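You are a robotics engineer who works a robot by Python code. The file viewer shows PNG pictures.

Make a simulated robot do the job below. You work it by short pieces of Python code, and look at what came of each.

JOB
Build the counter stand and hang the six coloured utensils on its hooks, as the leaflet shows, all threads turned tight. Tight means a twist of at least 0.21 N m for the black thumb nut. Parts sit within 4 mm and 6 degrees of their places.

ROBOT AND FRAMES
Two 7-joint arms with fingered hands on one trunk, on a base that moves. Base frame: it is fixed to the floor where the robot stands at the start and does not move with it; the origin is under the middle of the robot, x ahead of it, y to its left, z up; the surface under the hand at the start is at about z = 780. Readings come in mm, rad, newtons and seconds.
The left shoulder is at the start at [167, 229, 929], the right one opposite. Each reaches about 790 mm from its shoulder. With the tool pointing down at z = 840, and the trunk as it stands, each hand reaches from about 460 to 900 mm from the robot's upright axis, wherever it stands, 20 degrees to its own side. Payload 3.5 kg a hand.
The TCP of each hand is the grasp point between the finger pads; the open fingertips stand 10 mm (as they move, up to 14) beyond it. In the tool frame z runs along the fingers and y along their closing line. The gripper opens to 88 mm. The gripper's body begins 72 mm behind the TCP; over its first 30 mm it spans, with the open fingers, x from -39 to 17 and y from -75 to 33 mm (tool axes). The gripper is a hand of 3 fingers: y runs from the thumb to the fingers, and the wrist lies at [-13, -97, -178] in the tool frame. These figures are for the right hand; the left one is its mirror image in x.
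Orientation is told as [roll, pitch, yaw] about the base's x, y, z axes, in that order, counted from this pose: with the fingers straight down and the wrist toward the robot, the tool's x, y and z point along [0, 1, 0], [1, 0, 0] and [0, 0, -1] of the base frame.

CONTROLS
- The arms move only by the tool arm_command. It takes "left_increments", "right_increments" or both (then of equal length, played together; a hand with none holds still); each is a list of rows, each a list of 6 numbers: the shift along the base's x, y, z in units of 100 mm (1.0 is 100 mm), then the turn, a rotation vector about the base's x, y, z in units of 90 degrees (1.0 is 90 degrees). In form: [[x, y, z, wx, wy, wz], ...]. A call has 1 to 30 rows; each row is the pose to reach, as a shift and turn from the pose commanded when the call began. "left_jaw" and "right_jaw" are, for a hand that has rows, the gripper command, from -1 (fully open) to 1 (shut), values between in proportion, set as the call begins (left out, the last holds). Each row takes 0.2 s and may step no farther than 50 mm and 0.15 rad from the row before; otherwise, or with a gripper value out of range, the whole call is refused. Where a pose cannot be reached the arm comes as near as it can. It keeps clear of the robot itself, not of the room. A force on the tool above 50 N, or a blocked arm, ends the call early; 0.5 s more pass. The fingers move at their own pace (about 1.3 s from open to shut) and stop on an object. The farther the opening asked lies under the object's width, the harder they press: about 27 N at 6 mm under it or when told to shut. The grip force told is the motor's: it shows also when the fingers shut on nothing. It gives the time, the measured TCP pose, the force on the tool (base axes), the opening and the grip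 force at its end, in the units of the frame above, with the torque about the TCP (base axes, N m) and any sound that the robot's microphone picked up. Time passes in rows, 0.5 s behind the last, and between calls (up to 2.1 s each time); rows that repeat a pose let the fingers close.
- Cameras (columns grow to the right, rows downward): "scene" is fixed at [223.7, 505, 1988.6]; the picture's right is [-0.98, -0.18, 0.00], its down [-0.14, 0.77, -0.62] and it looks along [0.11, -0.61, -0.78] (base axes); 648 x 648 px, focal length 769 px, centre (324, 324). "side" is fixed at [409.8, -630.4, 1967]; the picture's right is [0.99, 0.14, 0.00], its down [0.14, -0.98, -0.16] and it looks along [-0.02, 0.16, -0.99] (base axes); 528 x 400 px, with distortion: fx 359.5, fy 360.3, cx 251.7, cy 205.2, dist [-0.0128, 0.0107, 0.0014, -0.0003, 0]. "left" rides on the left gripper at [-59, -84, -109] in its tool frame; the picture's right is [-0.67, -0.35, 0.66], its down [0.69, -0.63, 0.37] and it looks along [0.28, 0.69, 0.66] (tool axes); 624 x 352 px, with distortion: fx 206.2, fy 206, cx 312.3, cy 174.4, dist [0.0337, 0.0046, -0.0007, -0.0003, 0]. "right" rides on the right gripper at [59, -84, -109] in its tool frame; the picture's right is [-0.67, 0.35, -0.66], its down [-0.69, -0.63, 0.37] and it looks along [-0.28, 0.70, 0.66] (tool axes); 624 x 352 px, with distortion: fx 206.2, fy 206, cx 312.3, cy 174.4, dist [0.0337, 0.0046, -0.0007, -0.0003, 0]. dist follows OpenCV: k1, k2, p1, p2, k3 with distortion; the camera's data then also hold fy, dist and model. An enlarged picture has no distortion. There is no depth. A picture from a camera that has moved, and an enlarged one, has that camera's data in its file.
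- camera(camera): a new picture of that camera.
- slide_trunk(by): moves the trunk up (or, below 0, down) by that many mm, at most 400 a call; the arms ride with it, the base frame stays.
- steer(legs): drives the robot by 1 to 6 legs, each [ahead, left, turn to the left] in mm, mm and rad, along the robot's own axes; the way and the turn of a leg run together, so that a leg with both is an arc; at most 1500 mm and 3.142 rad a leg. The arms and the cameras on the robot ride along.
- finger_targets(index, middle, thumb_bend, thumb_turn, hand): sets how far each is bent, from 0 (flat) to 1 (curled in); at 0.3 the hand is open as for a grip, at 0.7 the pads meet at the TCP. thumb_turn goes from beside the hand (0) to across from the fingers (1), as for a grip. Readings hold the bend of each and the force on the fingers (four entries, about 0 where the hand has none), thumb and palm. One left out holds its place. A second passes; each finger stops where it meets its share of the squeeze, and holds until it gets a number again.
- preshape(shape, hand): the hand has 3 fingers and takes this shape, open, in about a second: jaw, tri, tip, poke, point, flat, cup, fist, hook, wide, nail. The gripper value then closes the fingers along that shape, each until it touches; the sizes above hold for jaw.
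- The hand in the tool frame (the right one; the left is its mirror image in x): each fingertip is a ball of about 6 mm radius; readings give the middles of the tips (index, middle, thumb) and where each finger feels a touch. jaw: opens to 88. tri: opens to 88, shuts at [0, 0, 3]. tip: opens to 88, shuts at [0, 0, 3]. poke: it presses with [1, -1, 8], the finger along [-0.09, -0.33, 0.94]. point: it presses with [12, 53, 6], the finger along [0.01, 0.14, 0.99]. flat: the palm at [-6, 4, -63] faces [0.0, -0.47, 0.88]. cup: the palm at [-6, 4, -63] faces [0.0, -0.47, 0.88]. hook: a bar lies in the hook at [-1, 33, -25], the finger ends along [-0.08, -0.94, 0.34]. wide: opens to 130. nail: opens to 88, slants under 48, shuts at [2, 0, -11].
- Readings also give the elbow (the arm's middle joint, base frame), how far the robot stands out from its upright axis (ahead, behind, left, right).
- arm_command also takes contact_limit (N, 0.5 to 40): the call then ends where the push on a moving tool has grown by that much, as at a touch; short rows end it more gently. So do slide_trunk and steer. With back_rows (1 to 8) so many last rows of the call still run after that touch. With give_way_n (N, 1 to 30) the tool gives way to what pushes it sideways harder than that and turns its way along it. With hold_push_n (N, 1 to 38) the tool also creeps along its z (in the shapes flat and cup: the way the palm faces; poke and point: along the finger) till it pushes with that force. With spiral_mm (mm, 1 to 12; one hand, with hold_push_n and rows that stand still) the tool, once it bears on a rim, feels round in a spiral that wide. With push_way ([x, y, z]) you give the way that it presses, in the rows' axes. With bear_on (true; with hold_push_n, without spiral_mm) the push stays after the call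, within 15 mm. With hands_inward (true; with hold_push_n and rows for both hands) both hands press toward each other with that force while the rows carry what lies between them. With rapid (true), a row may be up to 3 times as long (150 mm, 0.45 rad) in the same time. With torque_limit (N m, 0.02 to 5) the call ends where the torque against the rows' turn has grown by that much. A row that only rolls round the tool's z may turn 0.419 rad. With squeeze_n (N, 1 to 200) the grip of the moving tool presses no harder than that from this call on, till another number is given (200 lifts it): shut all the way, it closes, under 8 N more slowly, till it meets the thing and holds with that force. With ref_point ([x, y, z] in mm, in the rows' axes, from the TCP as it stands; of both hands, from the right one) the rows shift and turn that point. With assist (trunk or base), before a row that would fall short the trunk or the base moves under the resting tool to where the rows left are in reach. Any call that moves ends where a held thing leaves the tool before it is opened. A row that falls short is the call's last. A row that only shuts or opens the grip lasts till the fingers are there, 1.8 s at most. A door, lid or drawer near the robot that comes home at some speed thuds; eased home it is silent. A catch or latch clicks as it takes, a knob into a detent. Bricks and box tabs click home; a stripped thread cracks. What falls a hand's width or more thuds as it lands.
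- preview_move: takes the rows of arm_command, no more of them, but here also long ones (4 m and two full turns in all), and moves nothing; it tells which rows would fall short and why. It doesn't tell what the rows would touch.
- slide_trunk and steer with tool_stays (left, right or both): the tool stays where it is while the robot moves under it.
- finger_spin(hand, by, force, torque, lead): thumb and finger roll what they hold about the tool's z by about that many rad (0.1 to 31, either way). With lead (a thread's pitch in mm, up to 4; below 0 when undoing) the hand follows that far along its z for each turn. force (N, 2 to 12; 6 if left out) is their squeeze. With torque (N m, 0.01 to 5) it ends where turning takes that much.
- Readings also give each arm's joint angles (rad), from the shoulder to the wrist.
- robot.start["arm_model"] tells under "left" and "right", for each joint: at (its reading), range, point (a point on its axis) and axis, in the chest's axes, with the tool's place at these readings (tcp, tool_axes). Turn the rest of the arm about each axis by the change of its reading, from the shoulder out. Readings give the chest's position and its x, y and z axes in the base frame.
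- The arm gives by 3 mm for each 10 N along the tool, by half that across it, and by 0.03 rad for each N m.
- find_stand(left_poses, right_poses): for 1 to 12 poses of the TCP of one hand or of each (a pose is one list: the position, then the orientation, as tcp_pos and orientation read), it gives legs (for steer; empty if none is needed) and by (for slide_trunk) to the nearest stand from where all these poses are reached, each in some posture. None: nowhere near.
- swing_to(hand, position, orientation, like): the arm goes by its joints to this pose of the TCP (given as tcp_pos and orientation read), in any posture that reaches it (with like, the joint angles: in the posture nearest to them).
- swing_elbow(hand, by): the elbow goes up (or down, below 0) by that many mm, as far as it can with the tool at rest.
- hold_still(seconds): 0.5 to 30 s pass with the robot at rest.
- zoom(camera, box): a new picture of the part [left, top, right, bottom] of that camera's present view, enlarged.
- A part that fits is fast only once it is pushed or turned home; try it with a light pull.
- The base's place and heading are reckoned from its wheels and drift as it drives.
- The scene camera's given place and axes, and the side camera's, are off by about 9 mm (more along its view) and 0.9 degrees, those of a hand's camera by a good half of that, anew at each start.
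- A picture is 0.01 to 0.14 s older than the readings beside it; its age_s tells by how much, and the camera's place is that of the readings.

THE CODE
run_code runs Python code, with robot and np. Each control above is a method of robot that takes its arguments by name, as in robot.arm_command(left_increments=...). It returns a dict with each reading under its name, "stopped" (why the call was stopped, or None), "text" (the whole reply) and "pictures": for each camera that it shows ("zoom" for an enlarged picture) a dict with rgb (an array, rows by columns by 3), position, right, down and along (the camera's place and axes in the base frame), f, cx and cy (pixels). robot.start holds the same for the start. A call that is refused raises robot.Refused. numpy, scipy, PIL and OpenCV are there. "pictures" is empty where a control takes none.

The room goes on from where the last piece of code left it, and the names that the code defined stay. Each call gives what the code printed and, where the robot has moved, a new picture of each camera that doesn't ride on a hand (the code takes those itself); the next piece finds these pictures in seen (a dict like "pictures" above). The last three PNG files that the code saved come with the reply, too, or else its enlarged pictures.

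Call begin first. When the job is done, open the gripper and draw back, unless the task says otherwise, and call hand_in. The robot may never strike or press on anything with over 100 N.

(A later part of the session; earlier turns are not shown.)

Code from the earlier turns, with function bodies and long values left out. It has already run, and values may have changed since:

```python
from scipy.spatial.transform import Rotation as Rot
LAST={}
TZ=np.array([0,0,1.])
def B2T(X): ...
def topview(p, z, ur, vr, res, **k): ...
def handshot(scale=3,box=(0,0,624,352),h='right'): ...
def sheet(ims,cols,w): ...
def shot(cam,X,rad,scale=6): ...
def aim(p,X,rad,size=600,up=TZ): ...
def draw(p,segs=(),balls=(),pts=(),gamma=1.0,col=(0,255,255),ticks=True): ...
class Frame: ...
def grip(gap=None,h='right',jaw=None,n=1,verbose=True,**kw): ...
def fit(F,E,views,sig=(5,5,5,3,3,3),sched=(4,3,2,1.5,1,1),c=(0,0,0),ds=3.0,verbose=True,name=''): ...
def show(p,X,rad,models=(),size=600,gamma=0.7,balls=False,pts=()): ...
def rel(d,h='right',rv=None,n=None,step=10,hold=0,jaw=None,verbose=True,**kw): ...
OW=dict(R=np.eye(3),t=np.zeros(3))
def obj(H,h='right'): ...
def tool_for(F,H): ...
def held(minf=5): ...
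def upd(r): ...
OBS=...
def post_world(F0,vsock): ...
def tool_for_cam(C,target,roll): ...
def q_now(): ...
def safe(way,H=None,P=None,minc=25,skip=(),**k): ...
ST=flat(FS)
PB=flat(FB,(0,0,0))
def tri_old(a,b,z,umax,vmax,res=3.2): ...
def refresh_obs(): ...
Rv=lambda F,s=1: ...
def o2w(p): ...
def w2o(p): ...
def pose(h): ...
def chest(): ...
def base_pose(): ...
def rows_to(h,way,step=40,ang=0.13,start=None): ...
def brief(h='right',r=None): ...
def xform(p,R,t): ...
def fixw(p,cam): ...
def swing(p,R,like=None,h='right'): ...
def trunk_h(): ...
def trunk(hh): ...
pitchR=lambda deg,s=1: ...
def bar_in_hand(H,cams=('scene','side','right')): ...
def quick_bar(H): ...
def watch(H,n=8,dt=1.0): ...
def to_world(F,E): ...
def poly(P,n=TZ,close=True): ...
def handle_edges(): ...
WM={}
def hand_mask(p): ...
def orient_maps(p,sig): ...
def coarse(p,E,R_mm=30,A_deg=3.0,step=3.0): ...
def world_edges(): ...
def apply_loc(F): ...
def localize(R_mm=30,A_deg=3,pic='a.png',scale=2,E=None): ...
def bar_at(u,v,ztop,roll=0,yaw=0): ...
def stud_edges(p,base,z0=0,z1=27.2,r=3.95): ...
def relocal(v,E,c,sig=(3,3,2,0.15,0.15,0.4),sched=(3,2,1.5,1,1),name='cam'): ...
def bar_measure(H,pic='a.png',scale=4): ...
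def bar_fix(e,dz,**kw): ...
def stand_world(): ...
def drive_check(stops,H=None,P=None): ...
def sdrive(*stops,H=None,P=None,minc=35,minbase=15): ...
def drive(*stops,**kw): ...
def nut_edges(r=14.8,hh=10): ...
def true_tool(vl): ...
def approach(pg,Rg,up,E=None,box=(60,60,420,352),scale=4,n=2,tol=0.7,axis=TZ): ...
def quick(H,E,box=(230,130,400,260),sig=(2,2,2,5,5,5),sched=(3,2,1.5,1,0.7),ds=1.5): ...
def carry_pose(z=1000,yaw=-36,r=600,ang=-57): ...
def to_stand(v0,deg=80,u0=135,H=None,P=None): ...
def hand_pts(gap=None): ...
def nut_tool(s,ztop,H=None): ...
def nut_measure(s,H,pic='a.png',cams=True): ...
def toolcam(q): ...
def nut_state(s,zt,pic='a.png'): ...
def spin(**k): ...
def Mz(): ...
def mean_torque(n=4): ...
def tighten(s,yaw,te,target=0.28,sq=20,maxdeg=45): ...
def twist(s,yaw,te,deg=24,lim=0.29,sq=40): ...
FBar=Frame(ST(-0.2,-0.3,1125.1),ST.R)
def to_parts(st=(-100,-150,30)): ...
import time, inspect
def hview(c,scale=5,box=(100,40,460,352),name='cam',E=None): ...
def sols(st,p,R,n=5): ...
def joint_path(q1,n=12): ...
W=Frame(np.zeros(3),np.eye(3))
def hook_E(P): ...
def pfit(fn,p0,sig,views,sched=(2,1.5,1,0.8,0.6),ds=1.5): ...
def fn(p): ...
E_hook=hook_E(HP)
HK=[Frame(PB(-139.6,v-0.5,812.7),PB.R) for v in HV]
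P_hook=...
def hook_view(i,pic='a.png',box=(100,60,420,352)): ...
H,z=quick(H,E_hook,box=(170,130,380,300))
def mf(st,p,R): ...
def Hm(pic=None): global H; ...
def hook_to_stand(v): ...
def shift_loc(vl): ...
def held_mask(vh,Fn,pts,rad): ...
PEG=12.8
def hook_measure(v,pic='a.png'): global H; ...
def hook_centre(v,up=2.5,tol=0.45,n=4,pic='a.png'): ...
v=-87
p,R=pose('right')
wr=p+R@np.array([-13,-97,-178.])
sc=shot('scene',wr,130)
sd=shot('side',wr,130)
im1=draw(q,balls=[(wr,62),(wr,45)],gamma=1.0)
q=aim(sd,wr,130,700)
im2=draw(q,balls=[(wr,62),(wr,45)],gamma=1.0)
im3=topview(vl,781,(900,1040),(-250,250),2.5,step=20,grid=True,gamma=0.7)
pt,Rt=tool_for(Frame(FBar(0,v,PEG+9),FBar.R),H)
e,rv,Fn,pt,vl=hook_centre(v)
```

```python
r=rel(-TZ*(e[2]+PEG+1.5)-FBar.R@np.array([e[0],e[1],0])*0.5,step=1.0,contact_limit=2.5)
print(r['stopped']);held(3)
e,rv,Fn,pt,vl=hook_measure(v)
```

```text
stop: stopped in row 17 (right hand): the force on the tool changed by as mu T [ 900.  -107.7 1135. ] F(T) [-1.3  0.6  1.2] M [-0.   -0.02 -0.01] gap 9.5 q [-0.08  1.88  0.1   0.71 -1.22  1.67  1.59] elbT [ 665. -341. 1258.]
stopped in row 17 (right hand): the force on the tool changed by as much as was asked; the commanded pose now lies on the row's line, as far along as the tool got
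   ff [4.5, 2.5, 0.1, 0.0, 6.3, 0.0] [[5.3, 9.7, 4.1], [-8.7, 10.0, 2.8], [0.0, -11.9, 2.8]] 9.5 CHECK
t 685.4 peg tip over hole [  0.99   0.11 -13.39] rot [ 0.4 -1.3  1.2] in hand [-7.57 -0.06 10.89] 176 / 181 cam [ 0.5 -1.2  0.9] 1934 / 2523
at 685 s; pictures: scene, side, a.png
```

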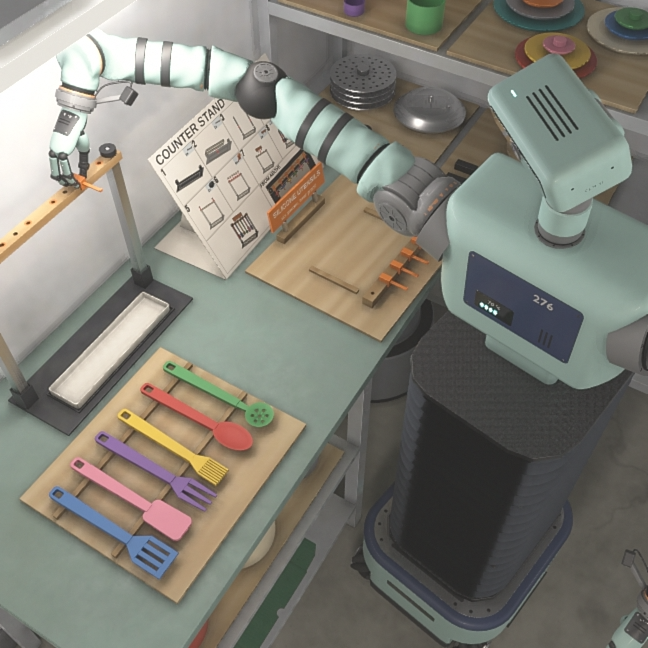

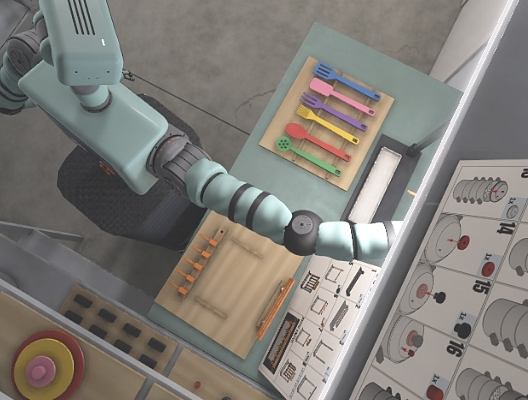

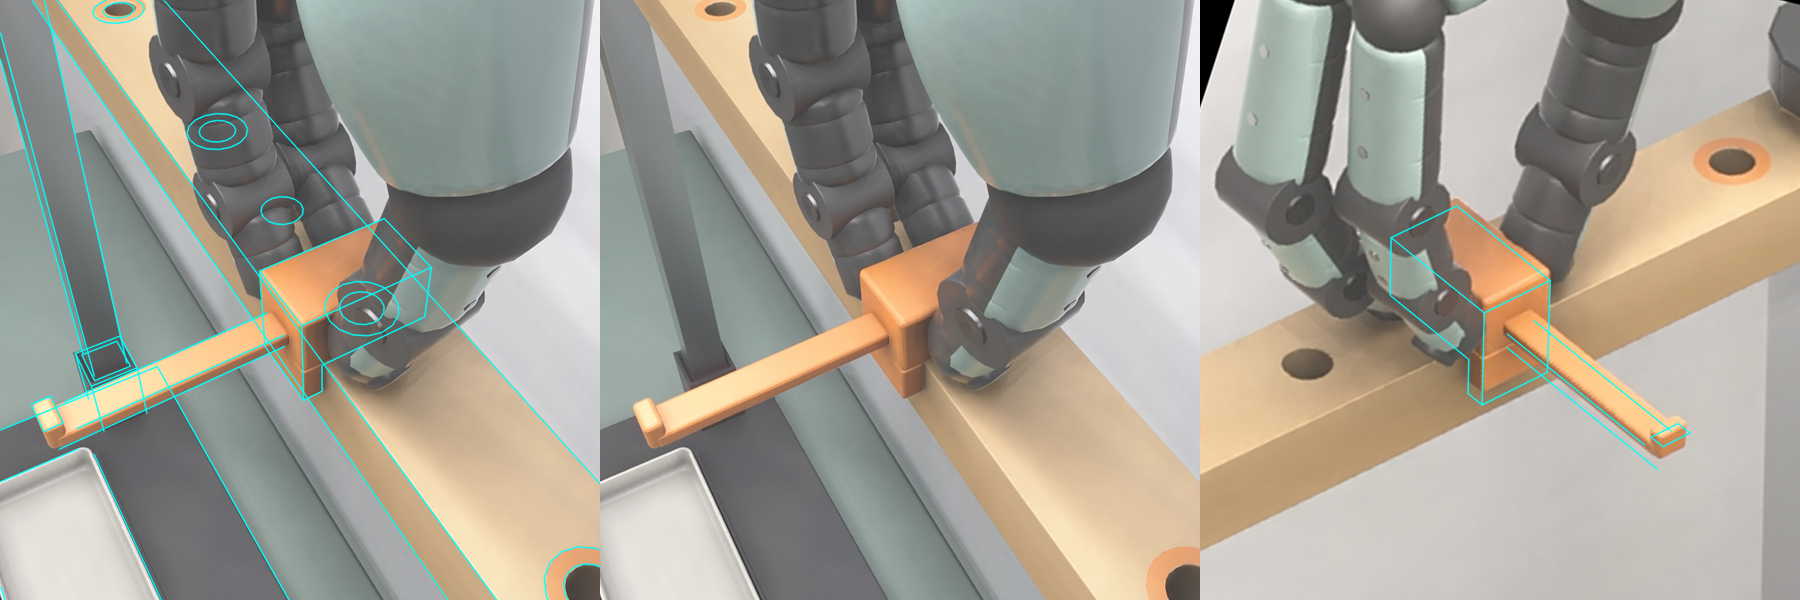

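```python
HS={}
def hook_check(v,pic='a.png'):
    vh=hand_mask(fixw(handshot(5,(100,60,400,352)),'right'));Fg=Frame(FBar(0,v,0),FBar.R);m=vh['occl']
    held_mask(vh,Fg,P_hook[::2],5)
    vl=relocal(vh,world_edges(),ST(0,v,1125),sig=(3,3,3,.2,.2,.4),sched=(4,3,2,1.5,1,1),name=None);vl['occl']=m
    Fn=fit(Fg,E_hook,[vl],sig=(.5,.5,3,1,2,5),sched=(3,2,1.5,1,0.7),ds=1.5,verbose=False)
    print('hook at',v,'off',Fg.inv(Fn.O).round(2),'rot',Rot.from_matrix(Fg.R.T@Fn.R).as_rotvec(degrees=True).round(1),Fn.n,Fn.ntot)
    if pic:
        X=FBar(-15,v,5);ims=[show(vl,X,48,[(Fn,E_hook),(W,stand_world())],gamma=0.8),show(vl,X,48,gamma=0.8)]
        if v<100: ims.append(show(shot('scene',X,55),X,48,gamma=0.8))
        sheet(ims,len(ims),600).save(pic)
    return Fn
def hook_release(v,gap=24):
    grip(gap,n=4)
    rel(TZ*24,step=6,verbose=False);rel(ST.v*32-ST.u*0,step=16,hold=1)
    HS[v]=hook_check(v)
    OBS['hk%d'%v]=(Frame(FBar(0,v,0),FBar.R),(-17,-7,-7),(8,7,12.5));OBS['arm%d'%v]=(Frame(FBar(0,v,0),FBar.R),(-57,-3,3),(-17,3,9))
hook_release(v)
```

```text
gap 23.6 grip 0.0 tips [[4.9, 18.2, 4.4], [-8.6, 18.4, 3.0], [0.4, -20.6, 3.2]] ff [0.0, 0.1, 0.1, 0.1, 1.7, 0.0] F [0.2, -0.3, 1.8] None
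stop:  T [ 897.6  -77.5 1157.8] F(T) [ 0.8 -0.2  0.2] M [-0.05 -0.02 -0.01] gap 21.9 q [ 0.81  1.74 -0.32  0.63 -1.78  1.89  1.59] elbT [ 673. -297. 1239.]
hook at -87 off [ 0.47 -0.58 -0.36] rot [0.2 0.5 2.1] 174 174
at 690 s; pictures: scene, side, a.png
```

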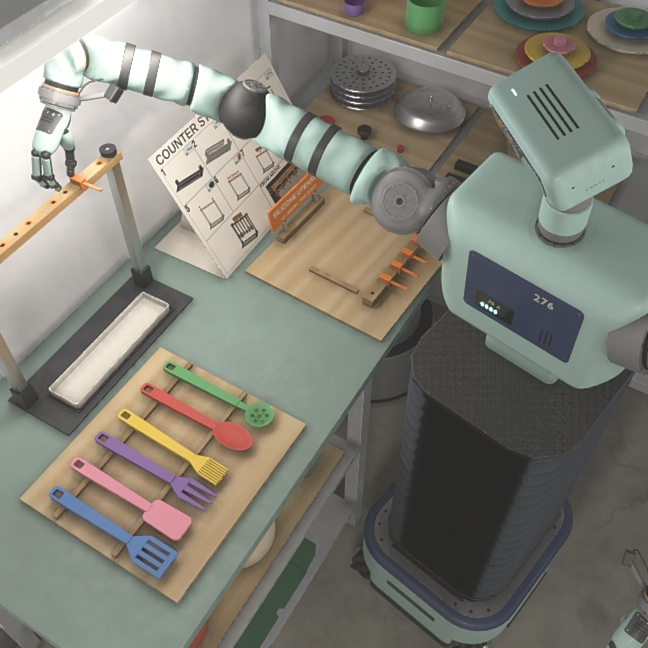

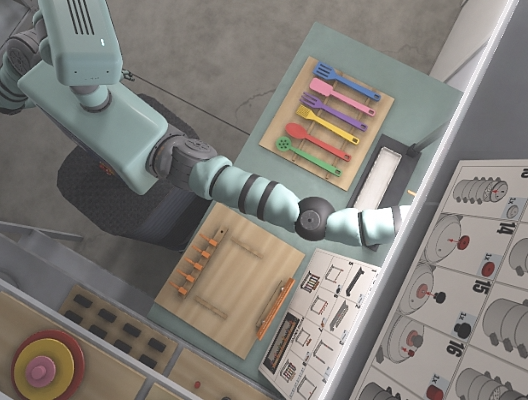

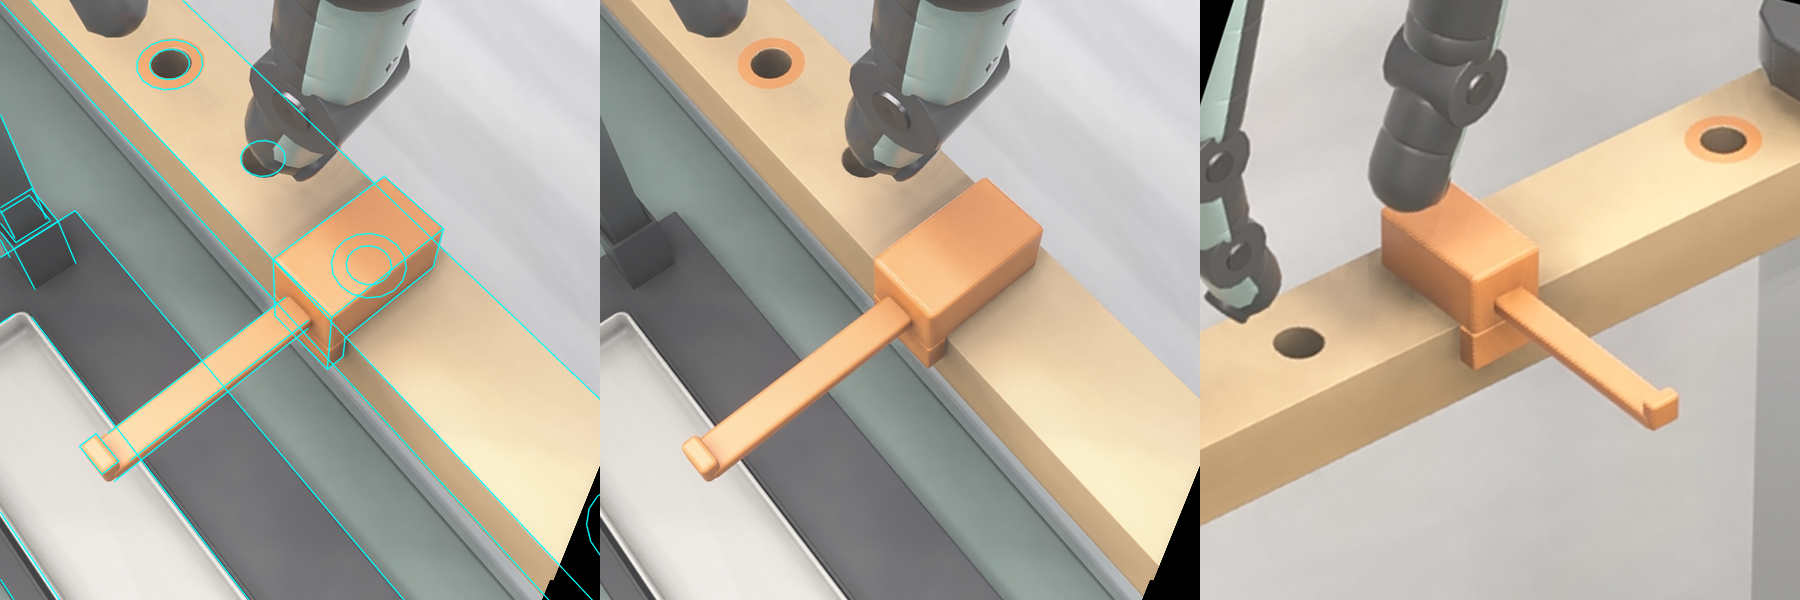

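```python
def leave_stand():
    p,R=pose('right');pc,Rc=carry_pose(960,25,650,-57)
    safe([(p-ST.u*130+TZ*4,R),(pc,Rc)],minc=4,verbose=False)
def pick_hook(i,G,gap=25,sq=7,pic='a.png'):
    global H
    pg=HK[i](*G);Rg=Rv(PB)
    grip(gap,n=2,verbose=False)
    safe([(pg+TZ*70,Rg),(pg+TZ*30,Rg)],minc=8,verbose=False)
    d,vl=approach(pg,Rg,16,tol=0.6);shift_loc(vl)
    r=rel(d-TZ*15.3,step=3,contact_limit=2,hold=1);assert not r['stopped']
    for k in range(3):
        Fh,pt,Rt=hook_view(i,pic=None);d=Fh(*G)-pt
        if np.abs(d).max()<0.5 or k==2: break
        rel(d,n=1,hold=1,verbose=False)
    grip(jaw=1,n=8,squeeze_n=sq)
    Fh,pt,Rt=hook_view(i,pic=None);H=Frame(Rt.T@(Fh.O-pt),Rt.T@Fh.R)
    assert held(3)
    r=rel(TZ*15,step=2.5,contact_limit=4,verbose=False);assert held(3)
    r=rel(TZ*25,step=8,hold=1,verbose=False);assert held(3)
    del WM['hook%d'%i];z=Hm();Fh=obj(H)
    if pic: sheet([show(z,H(-15,0,0),48,[(H,E_hook)]),show(shot('scene',Fh(-15,0,0),55),Fh(-15,0,0),48,[(Fh,E_hook)])],2,600).save(pic)
G_blk=np.array([-6.8,0,11.5])
leave_stand();to_parts()
pick_hook(1,G_blk)
```

```text
drive clearance [('base/table', 21), ('arm-87', 33), ('postR', 57), ('top', 60)]
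Traceback (most recent call last):
  File "code126", line 23, in <module>
    leave_stand();to_parts()
                  ~~~~~~~~^^
  File "code91", line 7, in to_parts
    sdrive(st);localize(R_mm=27,A_deg=2.5)
    ~~~~~~^^^^
  File "code77", line 20, in sdrive
    if x<(minbase if k=='base/table' else minc): raise Short('drive clearance '+k)
                                                 ^^^^^^^^^^^^^^^^^^^^^^^^^^^^^^^^^
Short: drive clearance arm-87
at 693 s; pictures: scene, side
```

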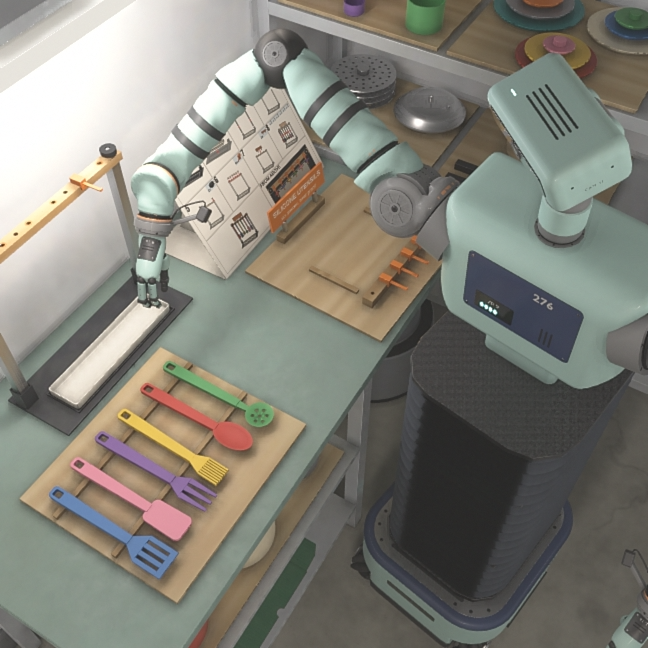

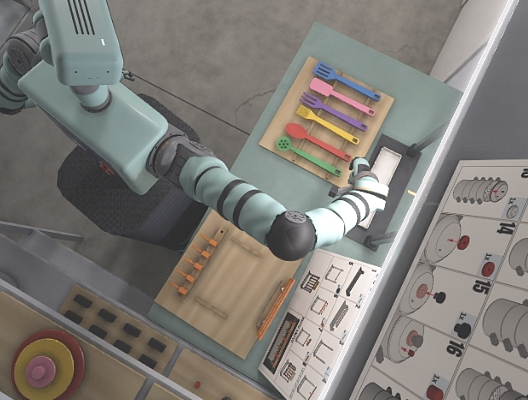

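```python
hcarry=lambda:carry_pose(960,20,635,-50)
def leave_stand():
    p,R=pose('right');pc,Rc=hcarry()
    safe([(p-ST.u*140+TZ*4,R),(pc,Rc)],minc=4,verbose=False)
def hook_to_stand(v):
    pc,Rc=hcarry()
    safe([(pc,Rc)],H=H,P=P_hook,skip=('hooks','rail'),verbose=False);assert held(3)
    if abs(trunk_h()-220)>12: trunk(220)
    to_stand(-19+v-210,80,138,H=H,P=P_hook);assert held(3)
    Hm();pt,Rt=tool_for(Frame(ST(-0.2,v,1125.1+24),ST.R),H)
    safe([(pt-ST.u*160+TZ*0,Rt),(pt-ST.u*60+TZ*3,Rt)],H=H,P=P_hook,minc=8);assert held(3)
    vl=hview(ST(0,v,1125),4,(100,60,420,352));shift_loc(vl)
safe([hcarry()]);to_parts()
pick_hook(1,G_blk)
```

```text
stop:  T [688.2 -14.4 961. ] F(T) [-1.   0.4 -0.1] M [-0.01 -0.    0.02] gap 21.9 q [ 0.26  2.06 -0.7   1.86 -0.73  0.44  2.25] elbT [ 653. -342. 1295.]
drive clearance [('base/table', 21), ('arm-87', 71), ('lamp', 109), ('hk-87', 111)]
drive None [-101.8 -145.1   28.6] [456.0, 264.0, 463.0, 598.0]
localize: peak 1.6, inliers 1935/2350, dz 0.6, sd [0.07 0.05 0.01] hand moved by [ 1.  -4.4  0. ] turn -0.22 base [-100.  -147.2   29.9]
goto err T [ 0.9 -1.7 -2. ] rot [ 0.03 -0.08 -0.31] F [0.8, 0.2, 0.3] q [ 0.33  1.72 -0.95  1.42 -0.65  1.    1.04] None
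  approach err T [ 1.28  0.06 -1.  ] rot [ 0.07  0.13 -0.32] 1076 1428 [0.13 0.09 0.18]
  approach err T [-0.13  0.16  0.67] rot [ 0.02  0.14 -0.26] 1067 1422 [0.12 0.09 0.17]
   base shifted [0.8 0.2 0. ]
stop:  T [ 464.2 -436.8  822.8] F(T) [ 0.2 -0.5 -1.2] M [ 0.01 -0.02  0.02] gap 22.6 q [ 0.32  1.68 -0.96  1.4  -0.66  0.99  1.03] elbT [ 248. -567. 1183.]
hook moved [ 0.35 -0.13 -0.02 -0.   -0.    0.23] 116 121 tool in hook [-6.16  1.27 11.17] tips [[-10.9, 19.5, 6.8], [3.1, 20.5, 6.5], [-7.1, -17.8, 8.8]]
hook moved [ 0.36 -0.15 -0.02  0.   -0.    0.2 ] 117 121 tool in hook [-6.91 -0.09 11.35] tips [[-11.7, 18.2, 7.0], [2.3, 19.2, 6.6], [-7.9, -19.2, 9.0]]
gap 8.4 grip 7.3 tips [[6.7, 9.8, 4.3], [-8.7, 12.5, 3.5], [0.5, -12.5, 3.1]] ff [5.4, 2.5, 0.1, 0.1, 7.7, 0.0] F [-0.1, 0.5, -0.7] None
hook moved [ 0.72 -0.29  0.    0.    0.01  0.43] 92 115 tool in hook [-7.25  0.09 11.21] tips [[-13.9, 10.0, 7.0], [1.6, 12.5, 7.7], [-7.9, -12.4, 8.1]]
   ff [5.4, 2.5, 0.1, 0.1, 7.7, 0.0] [[6.7, 9.8, 4.3], [-8.7, 12.5, 3.5], [0.5, -12.5, 3.1]] 8.4 OK
   ff [5.3, 2.4, 0.0, 0.1, 7.8, 0.1] [[6.7, 9.8, 4.3], [-8.7, 12.5, 3.5], [0.5, -12.5, 3.1]] 8.4 OK
   ff [5.4, 2.2, 0.0, 0.0, 7.7, 0.1] [[6.7, 9.8, 4.3], [-8.8, 11.5, 3.0], [1.3, -11.7, 2.9]] 8.3 OK
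   in hand [-7.38 -0.34 11.73] moved [ 0.06 -0.31 -0.57 -0.78 -0.44  1.25] 174 181
at 710 s; pictures: scene, side, a.png
```

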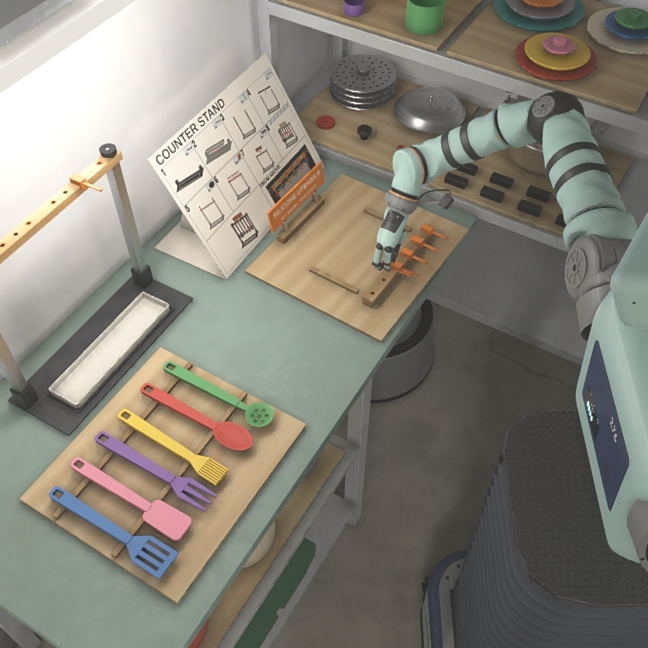

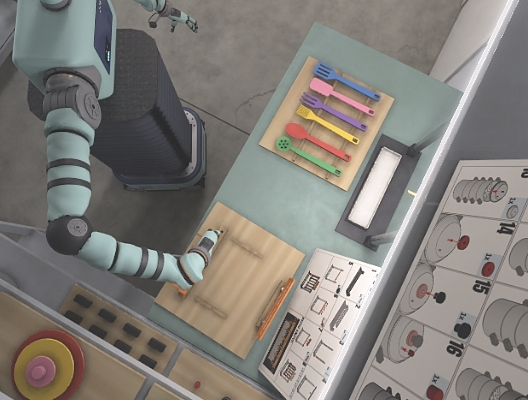

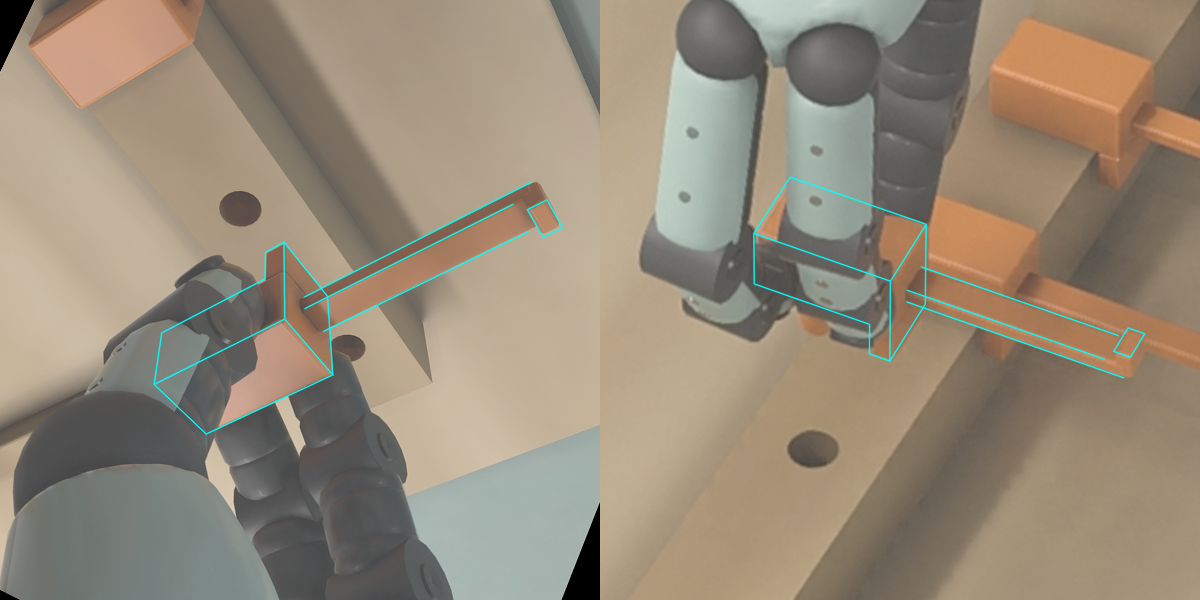

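```python
def hook_place(v,lim=2.5):
    pt,Rt=tool_for(Frame(FBar(0,v,PEG+9),FBar.R),H)
    safe([(pt,Rt)],H=H,P=P_hook,minc=2,step=20,hold=1);assert held(3)
    e,rv,Fn,pt,vl=hook_centre(v,pic=None)
    assert np.hypot(e[0],e[1])<0.9
    r=rel(-TZ*(e[2]+PEG+1.5)-FBar.R@np.array([e[0],e[1],0])*0.5,step=1.0,contact_limit=lim);held(3)
    return hook_measure(v)
v=-29
hook_to_stand(v)
e,rv,Fn,pt,vl=hook_place(v)
if e[2]<-11.8: hook_release(v)
```

```text
ff [5.3, 2.2, 0.0, 0.0, 7.7, 0.1] [[6.7, 9.8, 4.3], [-8.8, 11.5, 3.0], [1.3, -11.7, 2.9]] 8.3 OK
drive clearance [('base/table', 90), ('hooks', 108), ('utensils', 117), ('rail', 118)]
drive None [  69.2 -251.4   81.8] [457.0, 256.0, 463.0, 601.0]
localize: peak 3.4, inliers 921/1124, dz 0.3, sd [0.06 0.05 0.02] hand moved by [ -1.9 -10.2   0. ] turn -0.50 base [  64.4 -256.7   79.7]
drive clearance [('base/table', 19), ('arm-87', 83), ('lamp', 110), ('top', 110)]
drive None [ 138.7 -258.7   80. ] [457.0, 251.0, 461.0, 604.0]
   ff [5.7, 1.8, 0.1, 0.0, 7.4, 0.0] [[5.5, 10.1, 2.8], [-8.8, 11.5, 3.0], [-0.3, -12.2, 2.6]] 8.1 OK
   in hand [-8.   -0.23 11.62] moved [ 0.62  0.09  0.1   0.83 -0.22  1.45] 167 181
stop:  T [ 833.4  -48.9 1162.7] F(T) [-0.2  0.2 -0.2] M [-0.02  0.02  0.  ] gap 7.5 q [ 0.76  2.3  -1.06  1.32 -0.74  1.27  1.87] elbT [ 620. -327. 1346.]
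   ff [5.5, 2.1, 0.0, 0.0, 7.4, 0.0] [[3.9, 11.2, 3.5], [-9.2, 11.6, 4.2], [1.1, -10.8, 3.5]] 7.5 OK
cam fit x [ 1.29 -2.18 -0.32  0.1  -0.03 -0.02] sd [0.2  0.13 0.2  0.02 0.03 0.02] inliers 1959 / 2317 [2317]
   base shifted [-1.6  0.4  0. ]
stop:  T [ 898.8  -48.1 1157.5] F(T) [ 0.6 -0.   0.1] M [ 0.01  0.01 -0.02] gap 7.8 q [ 0.66  2.03 -0.82  0.84 -1.01  1.56  1.7 ] elbT [ 657. -281. 1290.]
   ff [5.4, 1.8, 0.0, 0.0, 7.3, 0.0] [[3.9, 11.2, 3.5], [-8.9, 11.6, 3.5], [1.1, -10.8, 3.5]] 7.8 OK
t 722.4 peg tip over hole [-0.06  1.84  9.47] rot [-0.3  1.2 -2.2] in hand [-7.82 -0.01 11.56] 157 / 181 cam [ 0.5 -0.8  0.1] 1639 / 2106
t 723.4 peg tip over hole [ 0.92 -0.36  2.77] rot [-0.3 -1.8  1.5] in hand [-8.57 -0.2  11.28] 169 / 181 cam [-0.2 -0.5 -0.7] 1566 / 2036
t 724.0 peg tip over hole [-0.33  0.43  2.47] rot [ 0.4 -0.2  0.1] in hand [-8.57 -0.16 11.25] 167 / 181 cam [ 0.2 -2.3 -0.4] 1676 / 2158
t 724.8 peg tip over hole [ 0.72 -0.51  3.27] rot [ 0.4 -0.4 -0. ] in hand [-8.56 -0.19 11.18] 166 / 181 cam [ 0.3 -1.3 -0.6] 1673 / 2148
t 725.2 peg tip over hole [-0.41 -0.04  2.34] rot [ 0.7 -0.4  0. ] in hand [-8.54 -0.28 11.06] 168 / 181 cam [ 0.6 -1.6  1.2] 1642 / 2116
*** HEARD snap
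stop: stopped in row 17 (right hand): the force on the tool changed by as mu T [ 898.3  -50.3 1134.6] F(T) [ 0.1 -0.2  1. ] M [-0.03 -0.01  0.02] gap 8.2 q [ 0.64  2.04 -0.92  0.87 -0.86  1.5   1.65] elbT [ 658. -283. 1288.]
   ff [5.3, 2.3, 0.0, 0.0, 7.5, 0.0] [[5.5, 8.0, 2.5], [-9.9, 12.2, 4.0], [0.0, -11.8, 2.9]] 8.2 CHECK
t 729.4 peg tip over hole [  0.67  -0.36 -12.67] rot [ 0.9 -1.2  2.6] in hand [-8.14  0.2  11.  ] 174 / 181 cam [-1.3 -1.6  0.2] 1571 / 2042
gap 21.9 grip 0.0 tips [[5.3, 18.1, 3.6], [-9.1, 17.9, 4.4], [0.1, -18.6, 2.3]] ff [0.0, 0.1, 0.1, 0.1, 0.0, 0.0] F [0.0, -0.6, 0.2] None
stop:  T [ 897.6  -18.  1158.5] F(T) [ 0.5  0.3 -0.6] M [-0.02  0.02  0.01] gap 21.8 q [ 0.76  1.88 -0.61  0.74 -1.38  1.7   1.74] elbT [ 672. -254. 1263.]
hook at -29 off [ 0.24 -0.56 -0.21] rot [0.1 0.2 3.6] 173 178
at 733 s; pictures: scene, side, a.png
```

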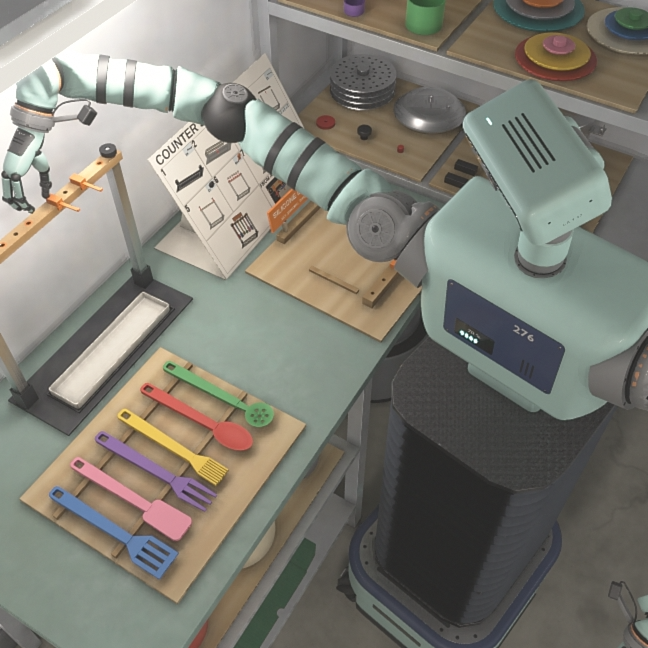

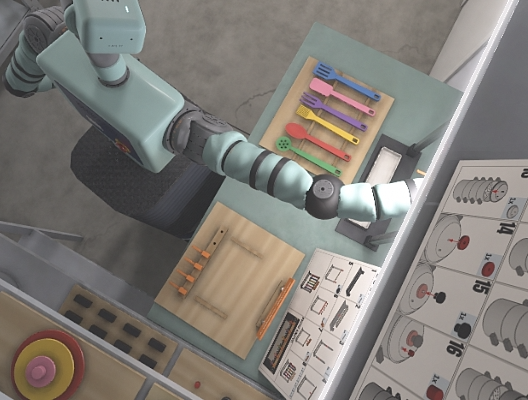

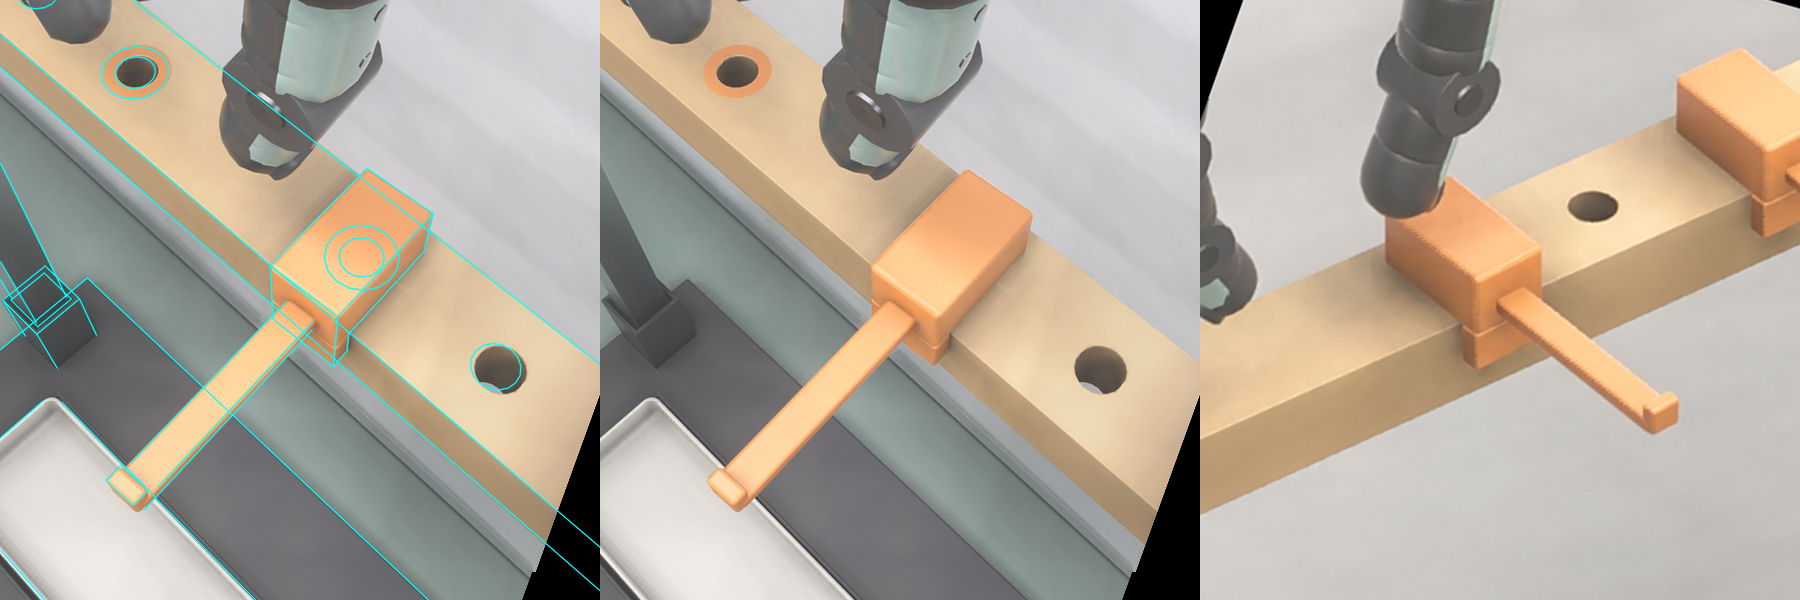

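```python
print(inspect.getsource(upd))
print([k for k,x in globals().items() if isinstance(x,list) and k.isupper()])
X=FBar(-8,-58,3);sc=shot('scene',X,70)
sheet([show(sc,FBar(-8,-87,3),28,gamma=1.0,size=800),show(sc,FBar(-8,-29,3),28,gamma=1.0,size=800)],2,800).save('a.png')
```

```text
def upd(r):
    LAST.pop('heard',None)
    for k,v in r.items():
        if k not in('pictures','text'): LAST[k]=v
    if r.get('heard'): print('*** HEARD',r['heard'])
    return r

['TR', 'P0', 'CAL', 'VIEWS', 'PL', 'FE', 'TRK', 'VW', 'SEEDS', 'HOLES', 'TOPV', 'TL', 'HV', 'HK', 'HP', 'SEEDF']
at 733 s; pictures: a.png
```

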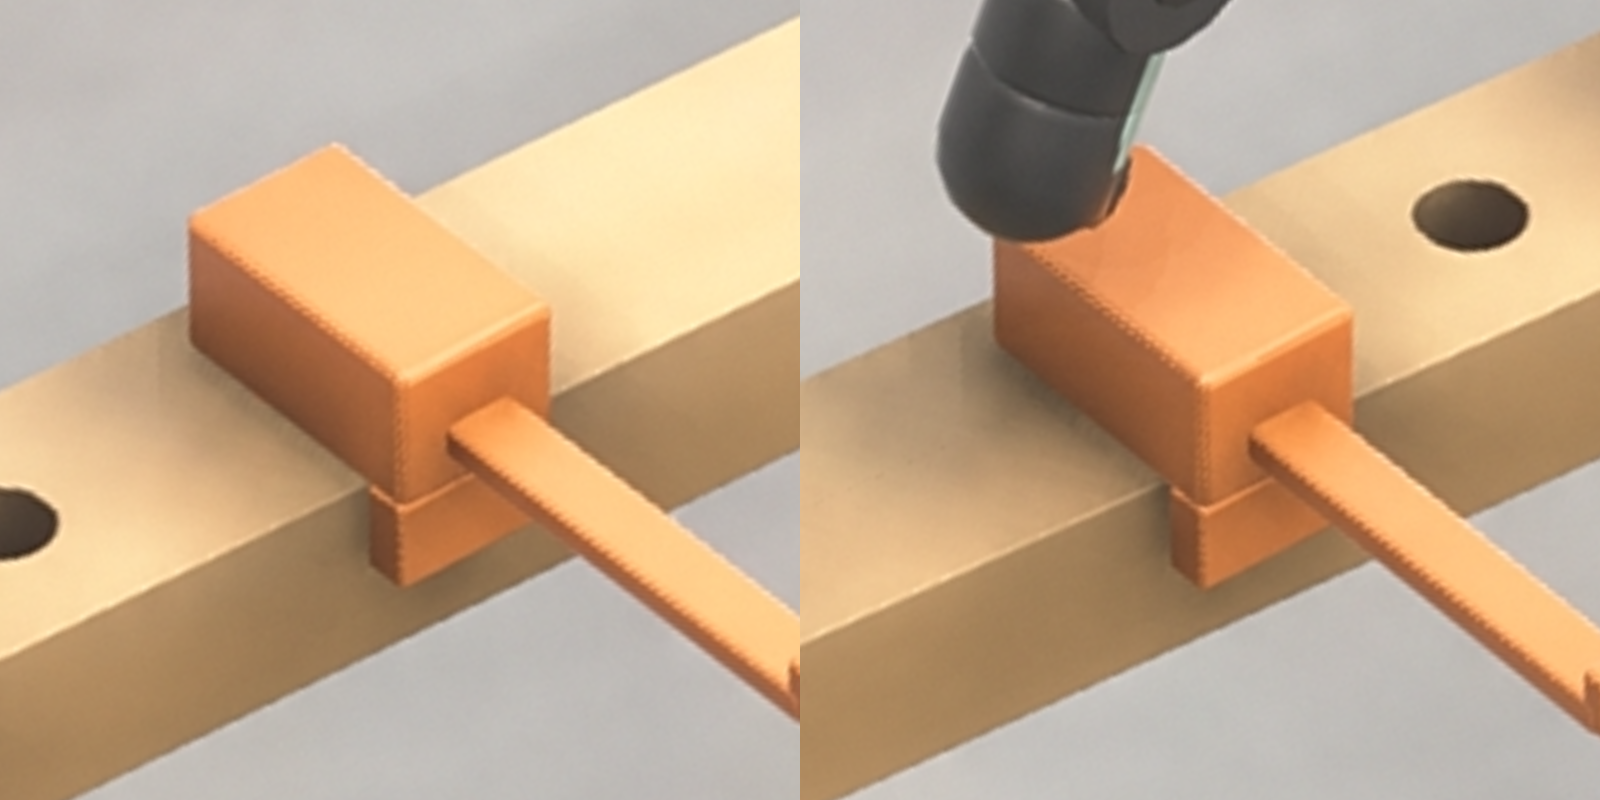

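```python
SOUNDS=[]
def upd(r):
    LAST.pop('heard',None)
    for k,v in r.items():
        if k not in('pictures','text'): LAST[k]=v
    if r.get('heard'): print('*** HEARD',r['heard']);SOUNDS.append((r.get('time_s'),r['heard']))
    return r
def thumb_press(X,lims=(4,4),R=None,up=6,skip=(),minc=1):
    "X: point to be pressed with the thumb's tip"
    R=Rv(ST) if R is None else R;t=np.array(LAST['right_fingertips'][2]);pg=X+TZ*6.5-R@t
    safe([(pg+TZ*14,R)],minc=minc,skip=skip,step=20,verbose=False)
    d,vl=approach(pg,R,up,box=(100,60,420,352),n=1,tol=1.0)
    n0=len(SOUNDS);dz=up+3
    for L in lims:
        r=rel(-TZ*dz,step=0.8,contact_limit=L);dz=4
        r=upd(robot.hold_still(seconds=0.5));print('   mean force',B2T(OW['R']@np.array(r['right_mean force'])).round(1),r['right_finger forces'],r['right_fingertips'][2])
        if len(SOUNDS)>n0: break
    rel(TZ*14,step=5,verbose=False)
thumb_press(FBar(-2,-87,12.3),lims=(4,4,4))
safe([(FBar(-7,-55,35),Rv(ST))],minc=3,hold=1)
HS[-87]=hook_check(-87)
```

```text
goto err T [ 0.9  1.3 -0.7] rot [0.25 0.03 0.26] F [0.5, -0.5, 0.2] q [ 0.59  2.09 -0.99  0.81 -0.78  1.61  1.46] None
  approach err T [-0.18  2.19 -0.42] rot [0.25 0.06 0.35] 2198 2660 [0.1  0.11 0.13]
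  approach err T [ 0.19 -0.23 -0.28] rot [0.28 0.09 0.29] 2201 2669 [0.09 0.11 0.13]
*** HEARD snap
stop: stopped in row 11 (right hand): the force on the tool changed by as mu T [ 905.3  -89.8 1147.9] F(T) [-0.4  0.4  0.6] M [-0.02 -0.01 -0.01] gap 22.2 q [ 0.59  2.1  -1.01  0.82 -0.76  1.59  1.46] elbT [ 650. -288. 1298.]
   mean force [ 0.2  0.  -0. ] [0.0, 0.0, 0.0, 0.1, 0.0, 0.0] [0.3, -19.1, 1.7]
clearance [('wall', (2.0, 'hand15', np.float64(0.0))), ('hk-29', (13.6, 'hand0', np.float64(1.0))), ('hk-87', (14.1, 'hand2', np.float64(0.5))), ('arm-29', (18.2, 'hand0', np.float64(1.0)))]
Traceback (most recent call last):
  File "code130", line 20, in <module>
    safe([(FBar(-7,-55,35),Rv(ST))],minc=3,hold=1)
    ~~~~^^^^^^^^^^^^^^^^^^^^^^^^^^^^^^^^^^^^^^^^^^
  File "code60", line 4, in safe
    if c<minc: clearance(way,H,P,skip=skip);raise Short('clearance %.1f'%c)
                                            ^^^^^^^^^^^^^^^^^^^^^^^^^^^^^^^
Short: clearance 2.0
at 740 s; pictures: scene, side, 3034_zoom.png, 3035_zoom.png, 3036_zoom.png
```

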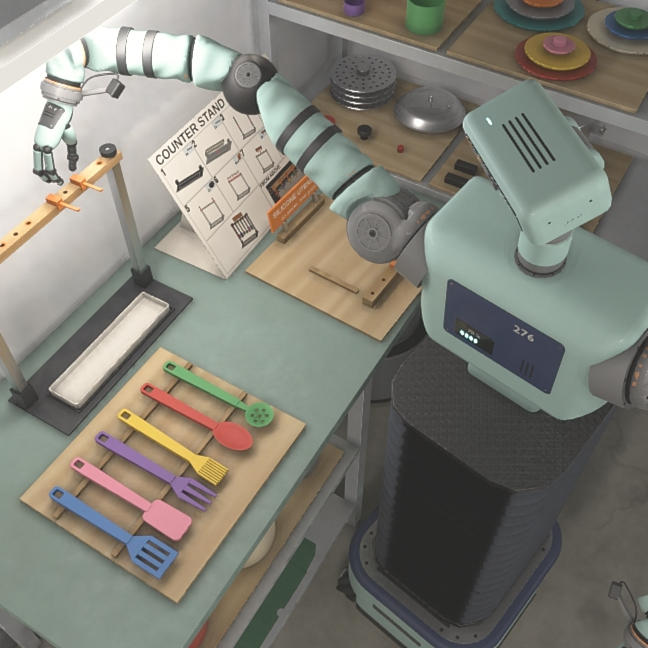

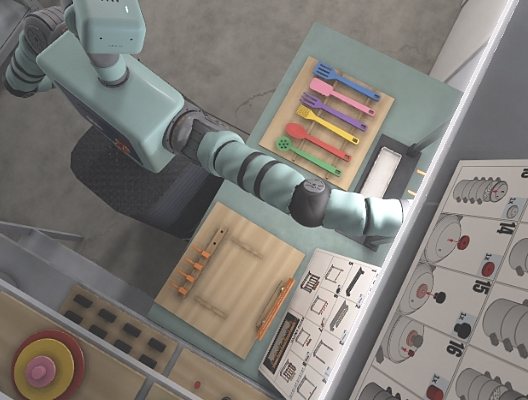

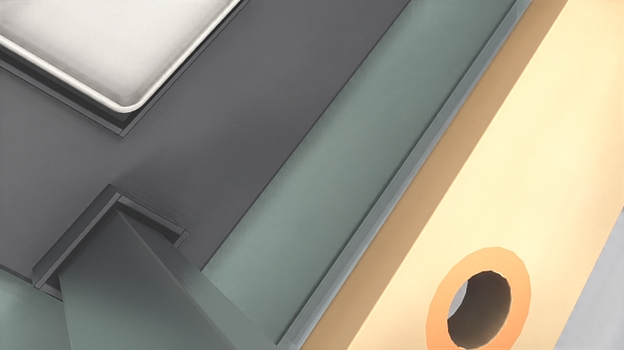

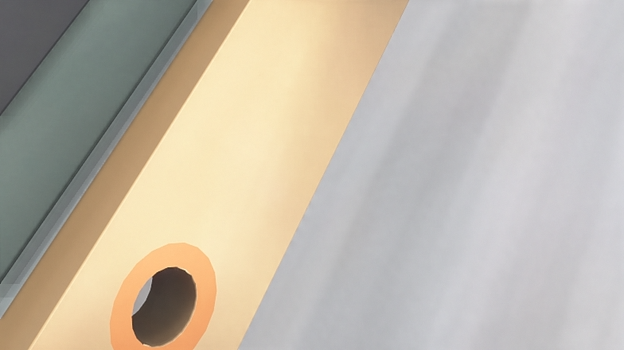

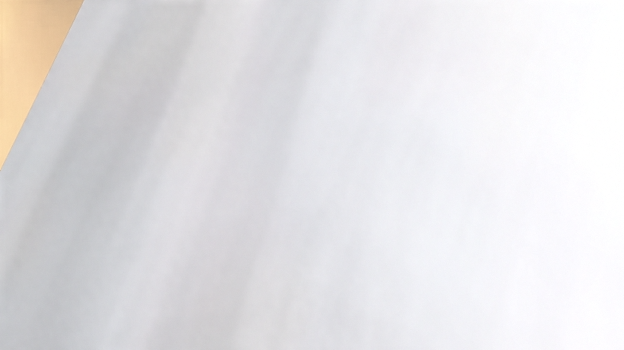

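```python
_hand_pts0=hand_pts
def hand_pts(gap=None):
    P=_hand_pts0(gap);P[15,3]=55;return P
safe([(FBar(-7,-55,35),Rv(ST))],minc=3,hold=1)
HS[-87]=hook_check(-87,pic='b.png')
Rp=pitchR(8)
safe([(FBar(-7,-120,45),Rp)],minc=3)
thumb_press(FBar(-0.2,-171.5,15.1-1.2),lims=(8,16),R=Rp)
print(SOUNDS)
```

```text
stop:  T [ 898.8  -74.1 1160.2] F(T) [-0.2  0.7 -0.3] M [-0.    0.01  0.02] gap 22.6 q [ 0.57  2.09 -0.89  0.82 -0.86  1.61  1.53] elbT [ 653. -287. 1306.]
hook at -87 off [ 0.17 -0.24 -0.18] rot [0.1 0.2 2. ] 179 181
stop:  T [ 899.9 -140.6 1169.2] F(T) [-1.  -0.1 -0.4] M [ 0.    0.03 -0.04] gap 22.6 q [ 0.7   2.33 -1.28  1.06 -0.55  1.41  1.36] elbT [ 614. -326. 1344.]
goto err T [-1.3  0.5  0.2] rot [ 0.27 -0.43 -0.2 ] F [0.2, -0.2, -0.4] q [ 0.77  2.34 -1.43  1.06 -0.48  1.41  1.26] None
  approach err T [-1.54  2.54 -1.26] rot [ 0.45 -0.29  0.03] 2048 2628 [0.11 0.09 0.12]
  approach err T [-0.3   0.09  0.66] rot [ 0.49 -0.28  0.06] 2071 2651 [0.11 0.09 0.12]
stop:  T [ 906.3 -173.4 1146.9] F(T) [ 1.1 -0.3  3.5] M [-0.09 -0.02 -0.03] gap 25.8 q [ 0.78  2.33 -1.45  1.06 -0.47  1.4   1.24] elbT [ 613. -338. 1337.]
   mean force [0.1 0.  4.7] [0.0, 0.0, 0.0, 0.1, 5.7, 0.1] [-1.3, -18.9, 2.2]
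stop:  T [ 904.5 -174.6 1147.5] F(T) [ 0.2 -0.3 11.3] M [-0.26 -0.03  0.01] gap 25.0 q [ 0.78  2.34 -1.45  1.07 -0.47  1.39  1.25] elbT [ 613. -339. 1344.]
   mean force [ 0.8 -0.  11.3] [0.0, 0.1, 0.1, 0.0, 12.9, 0.0] [-1.0, -18.2, 2.6]
[(738.6, 'snap')]
at 751 s; pictures: scene, side, b.png
```

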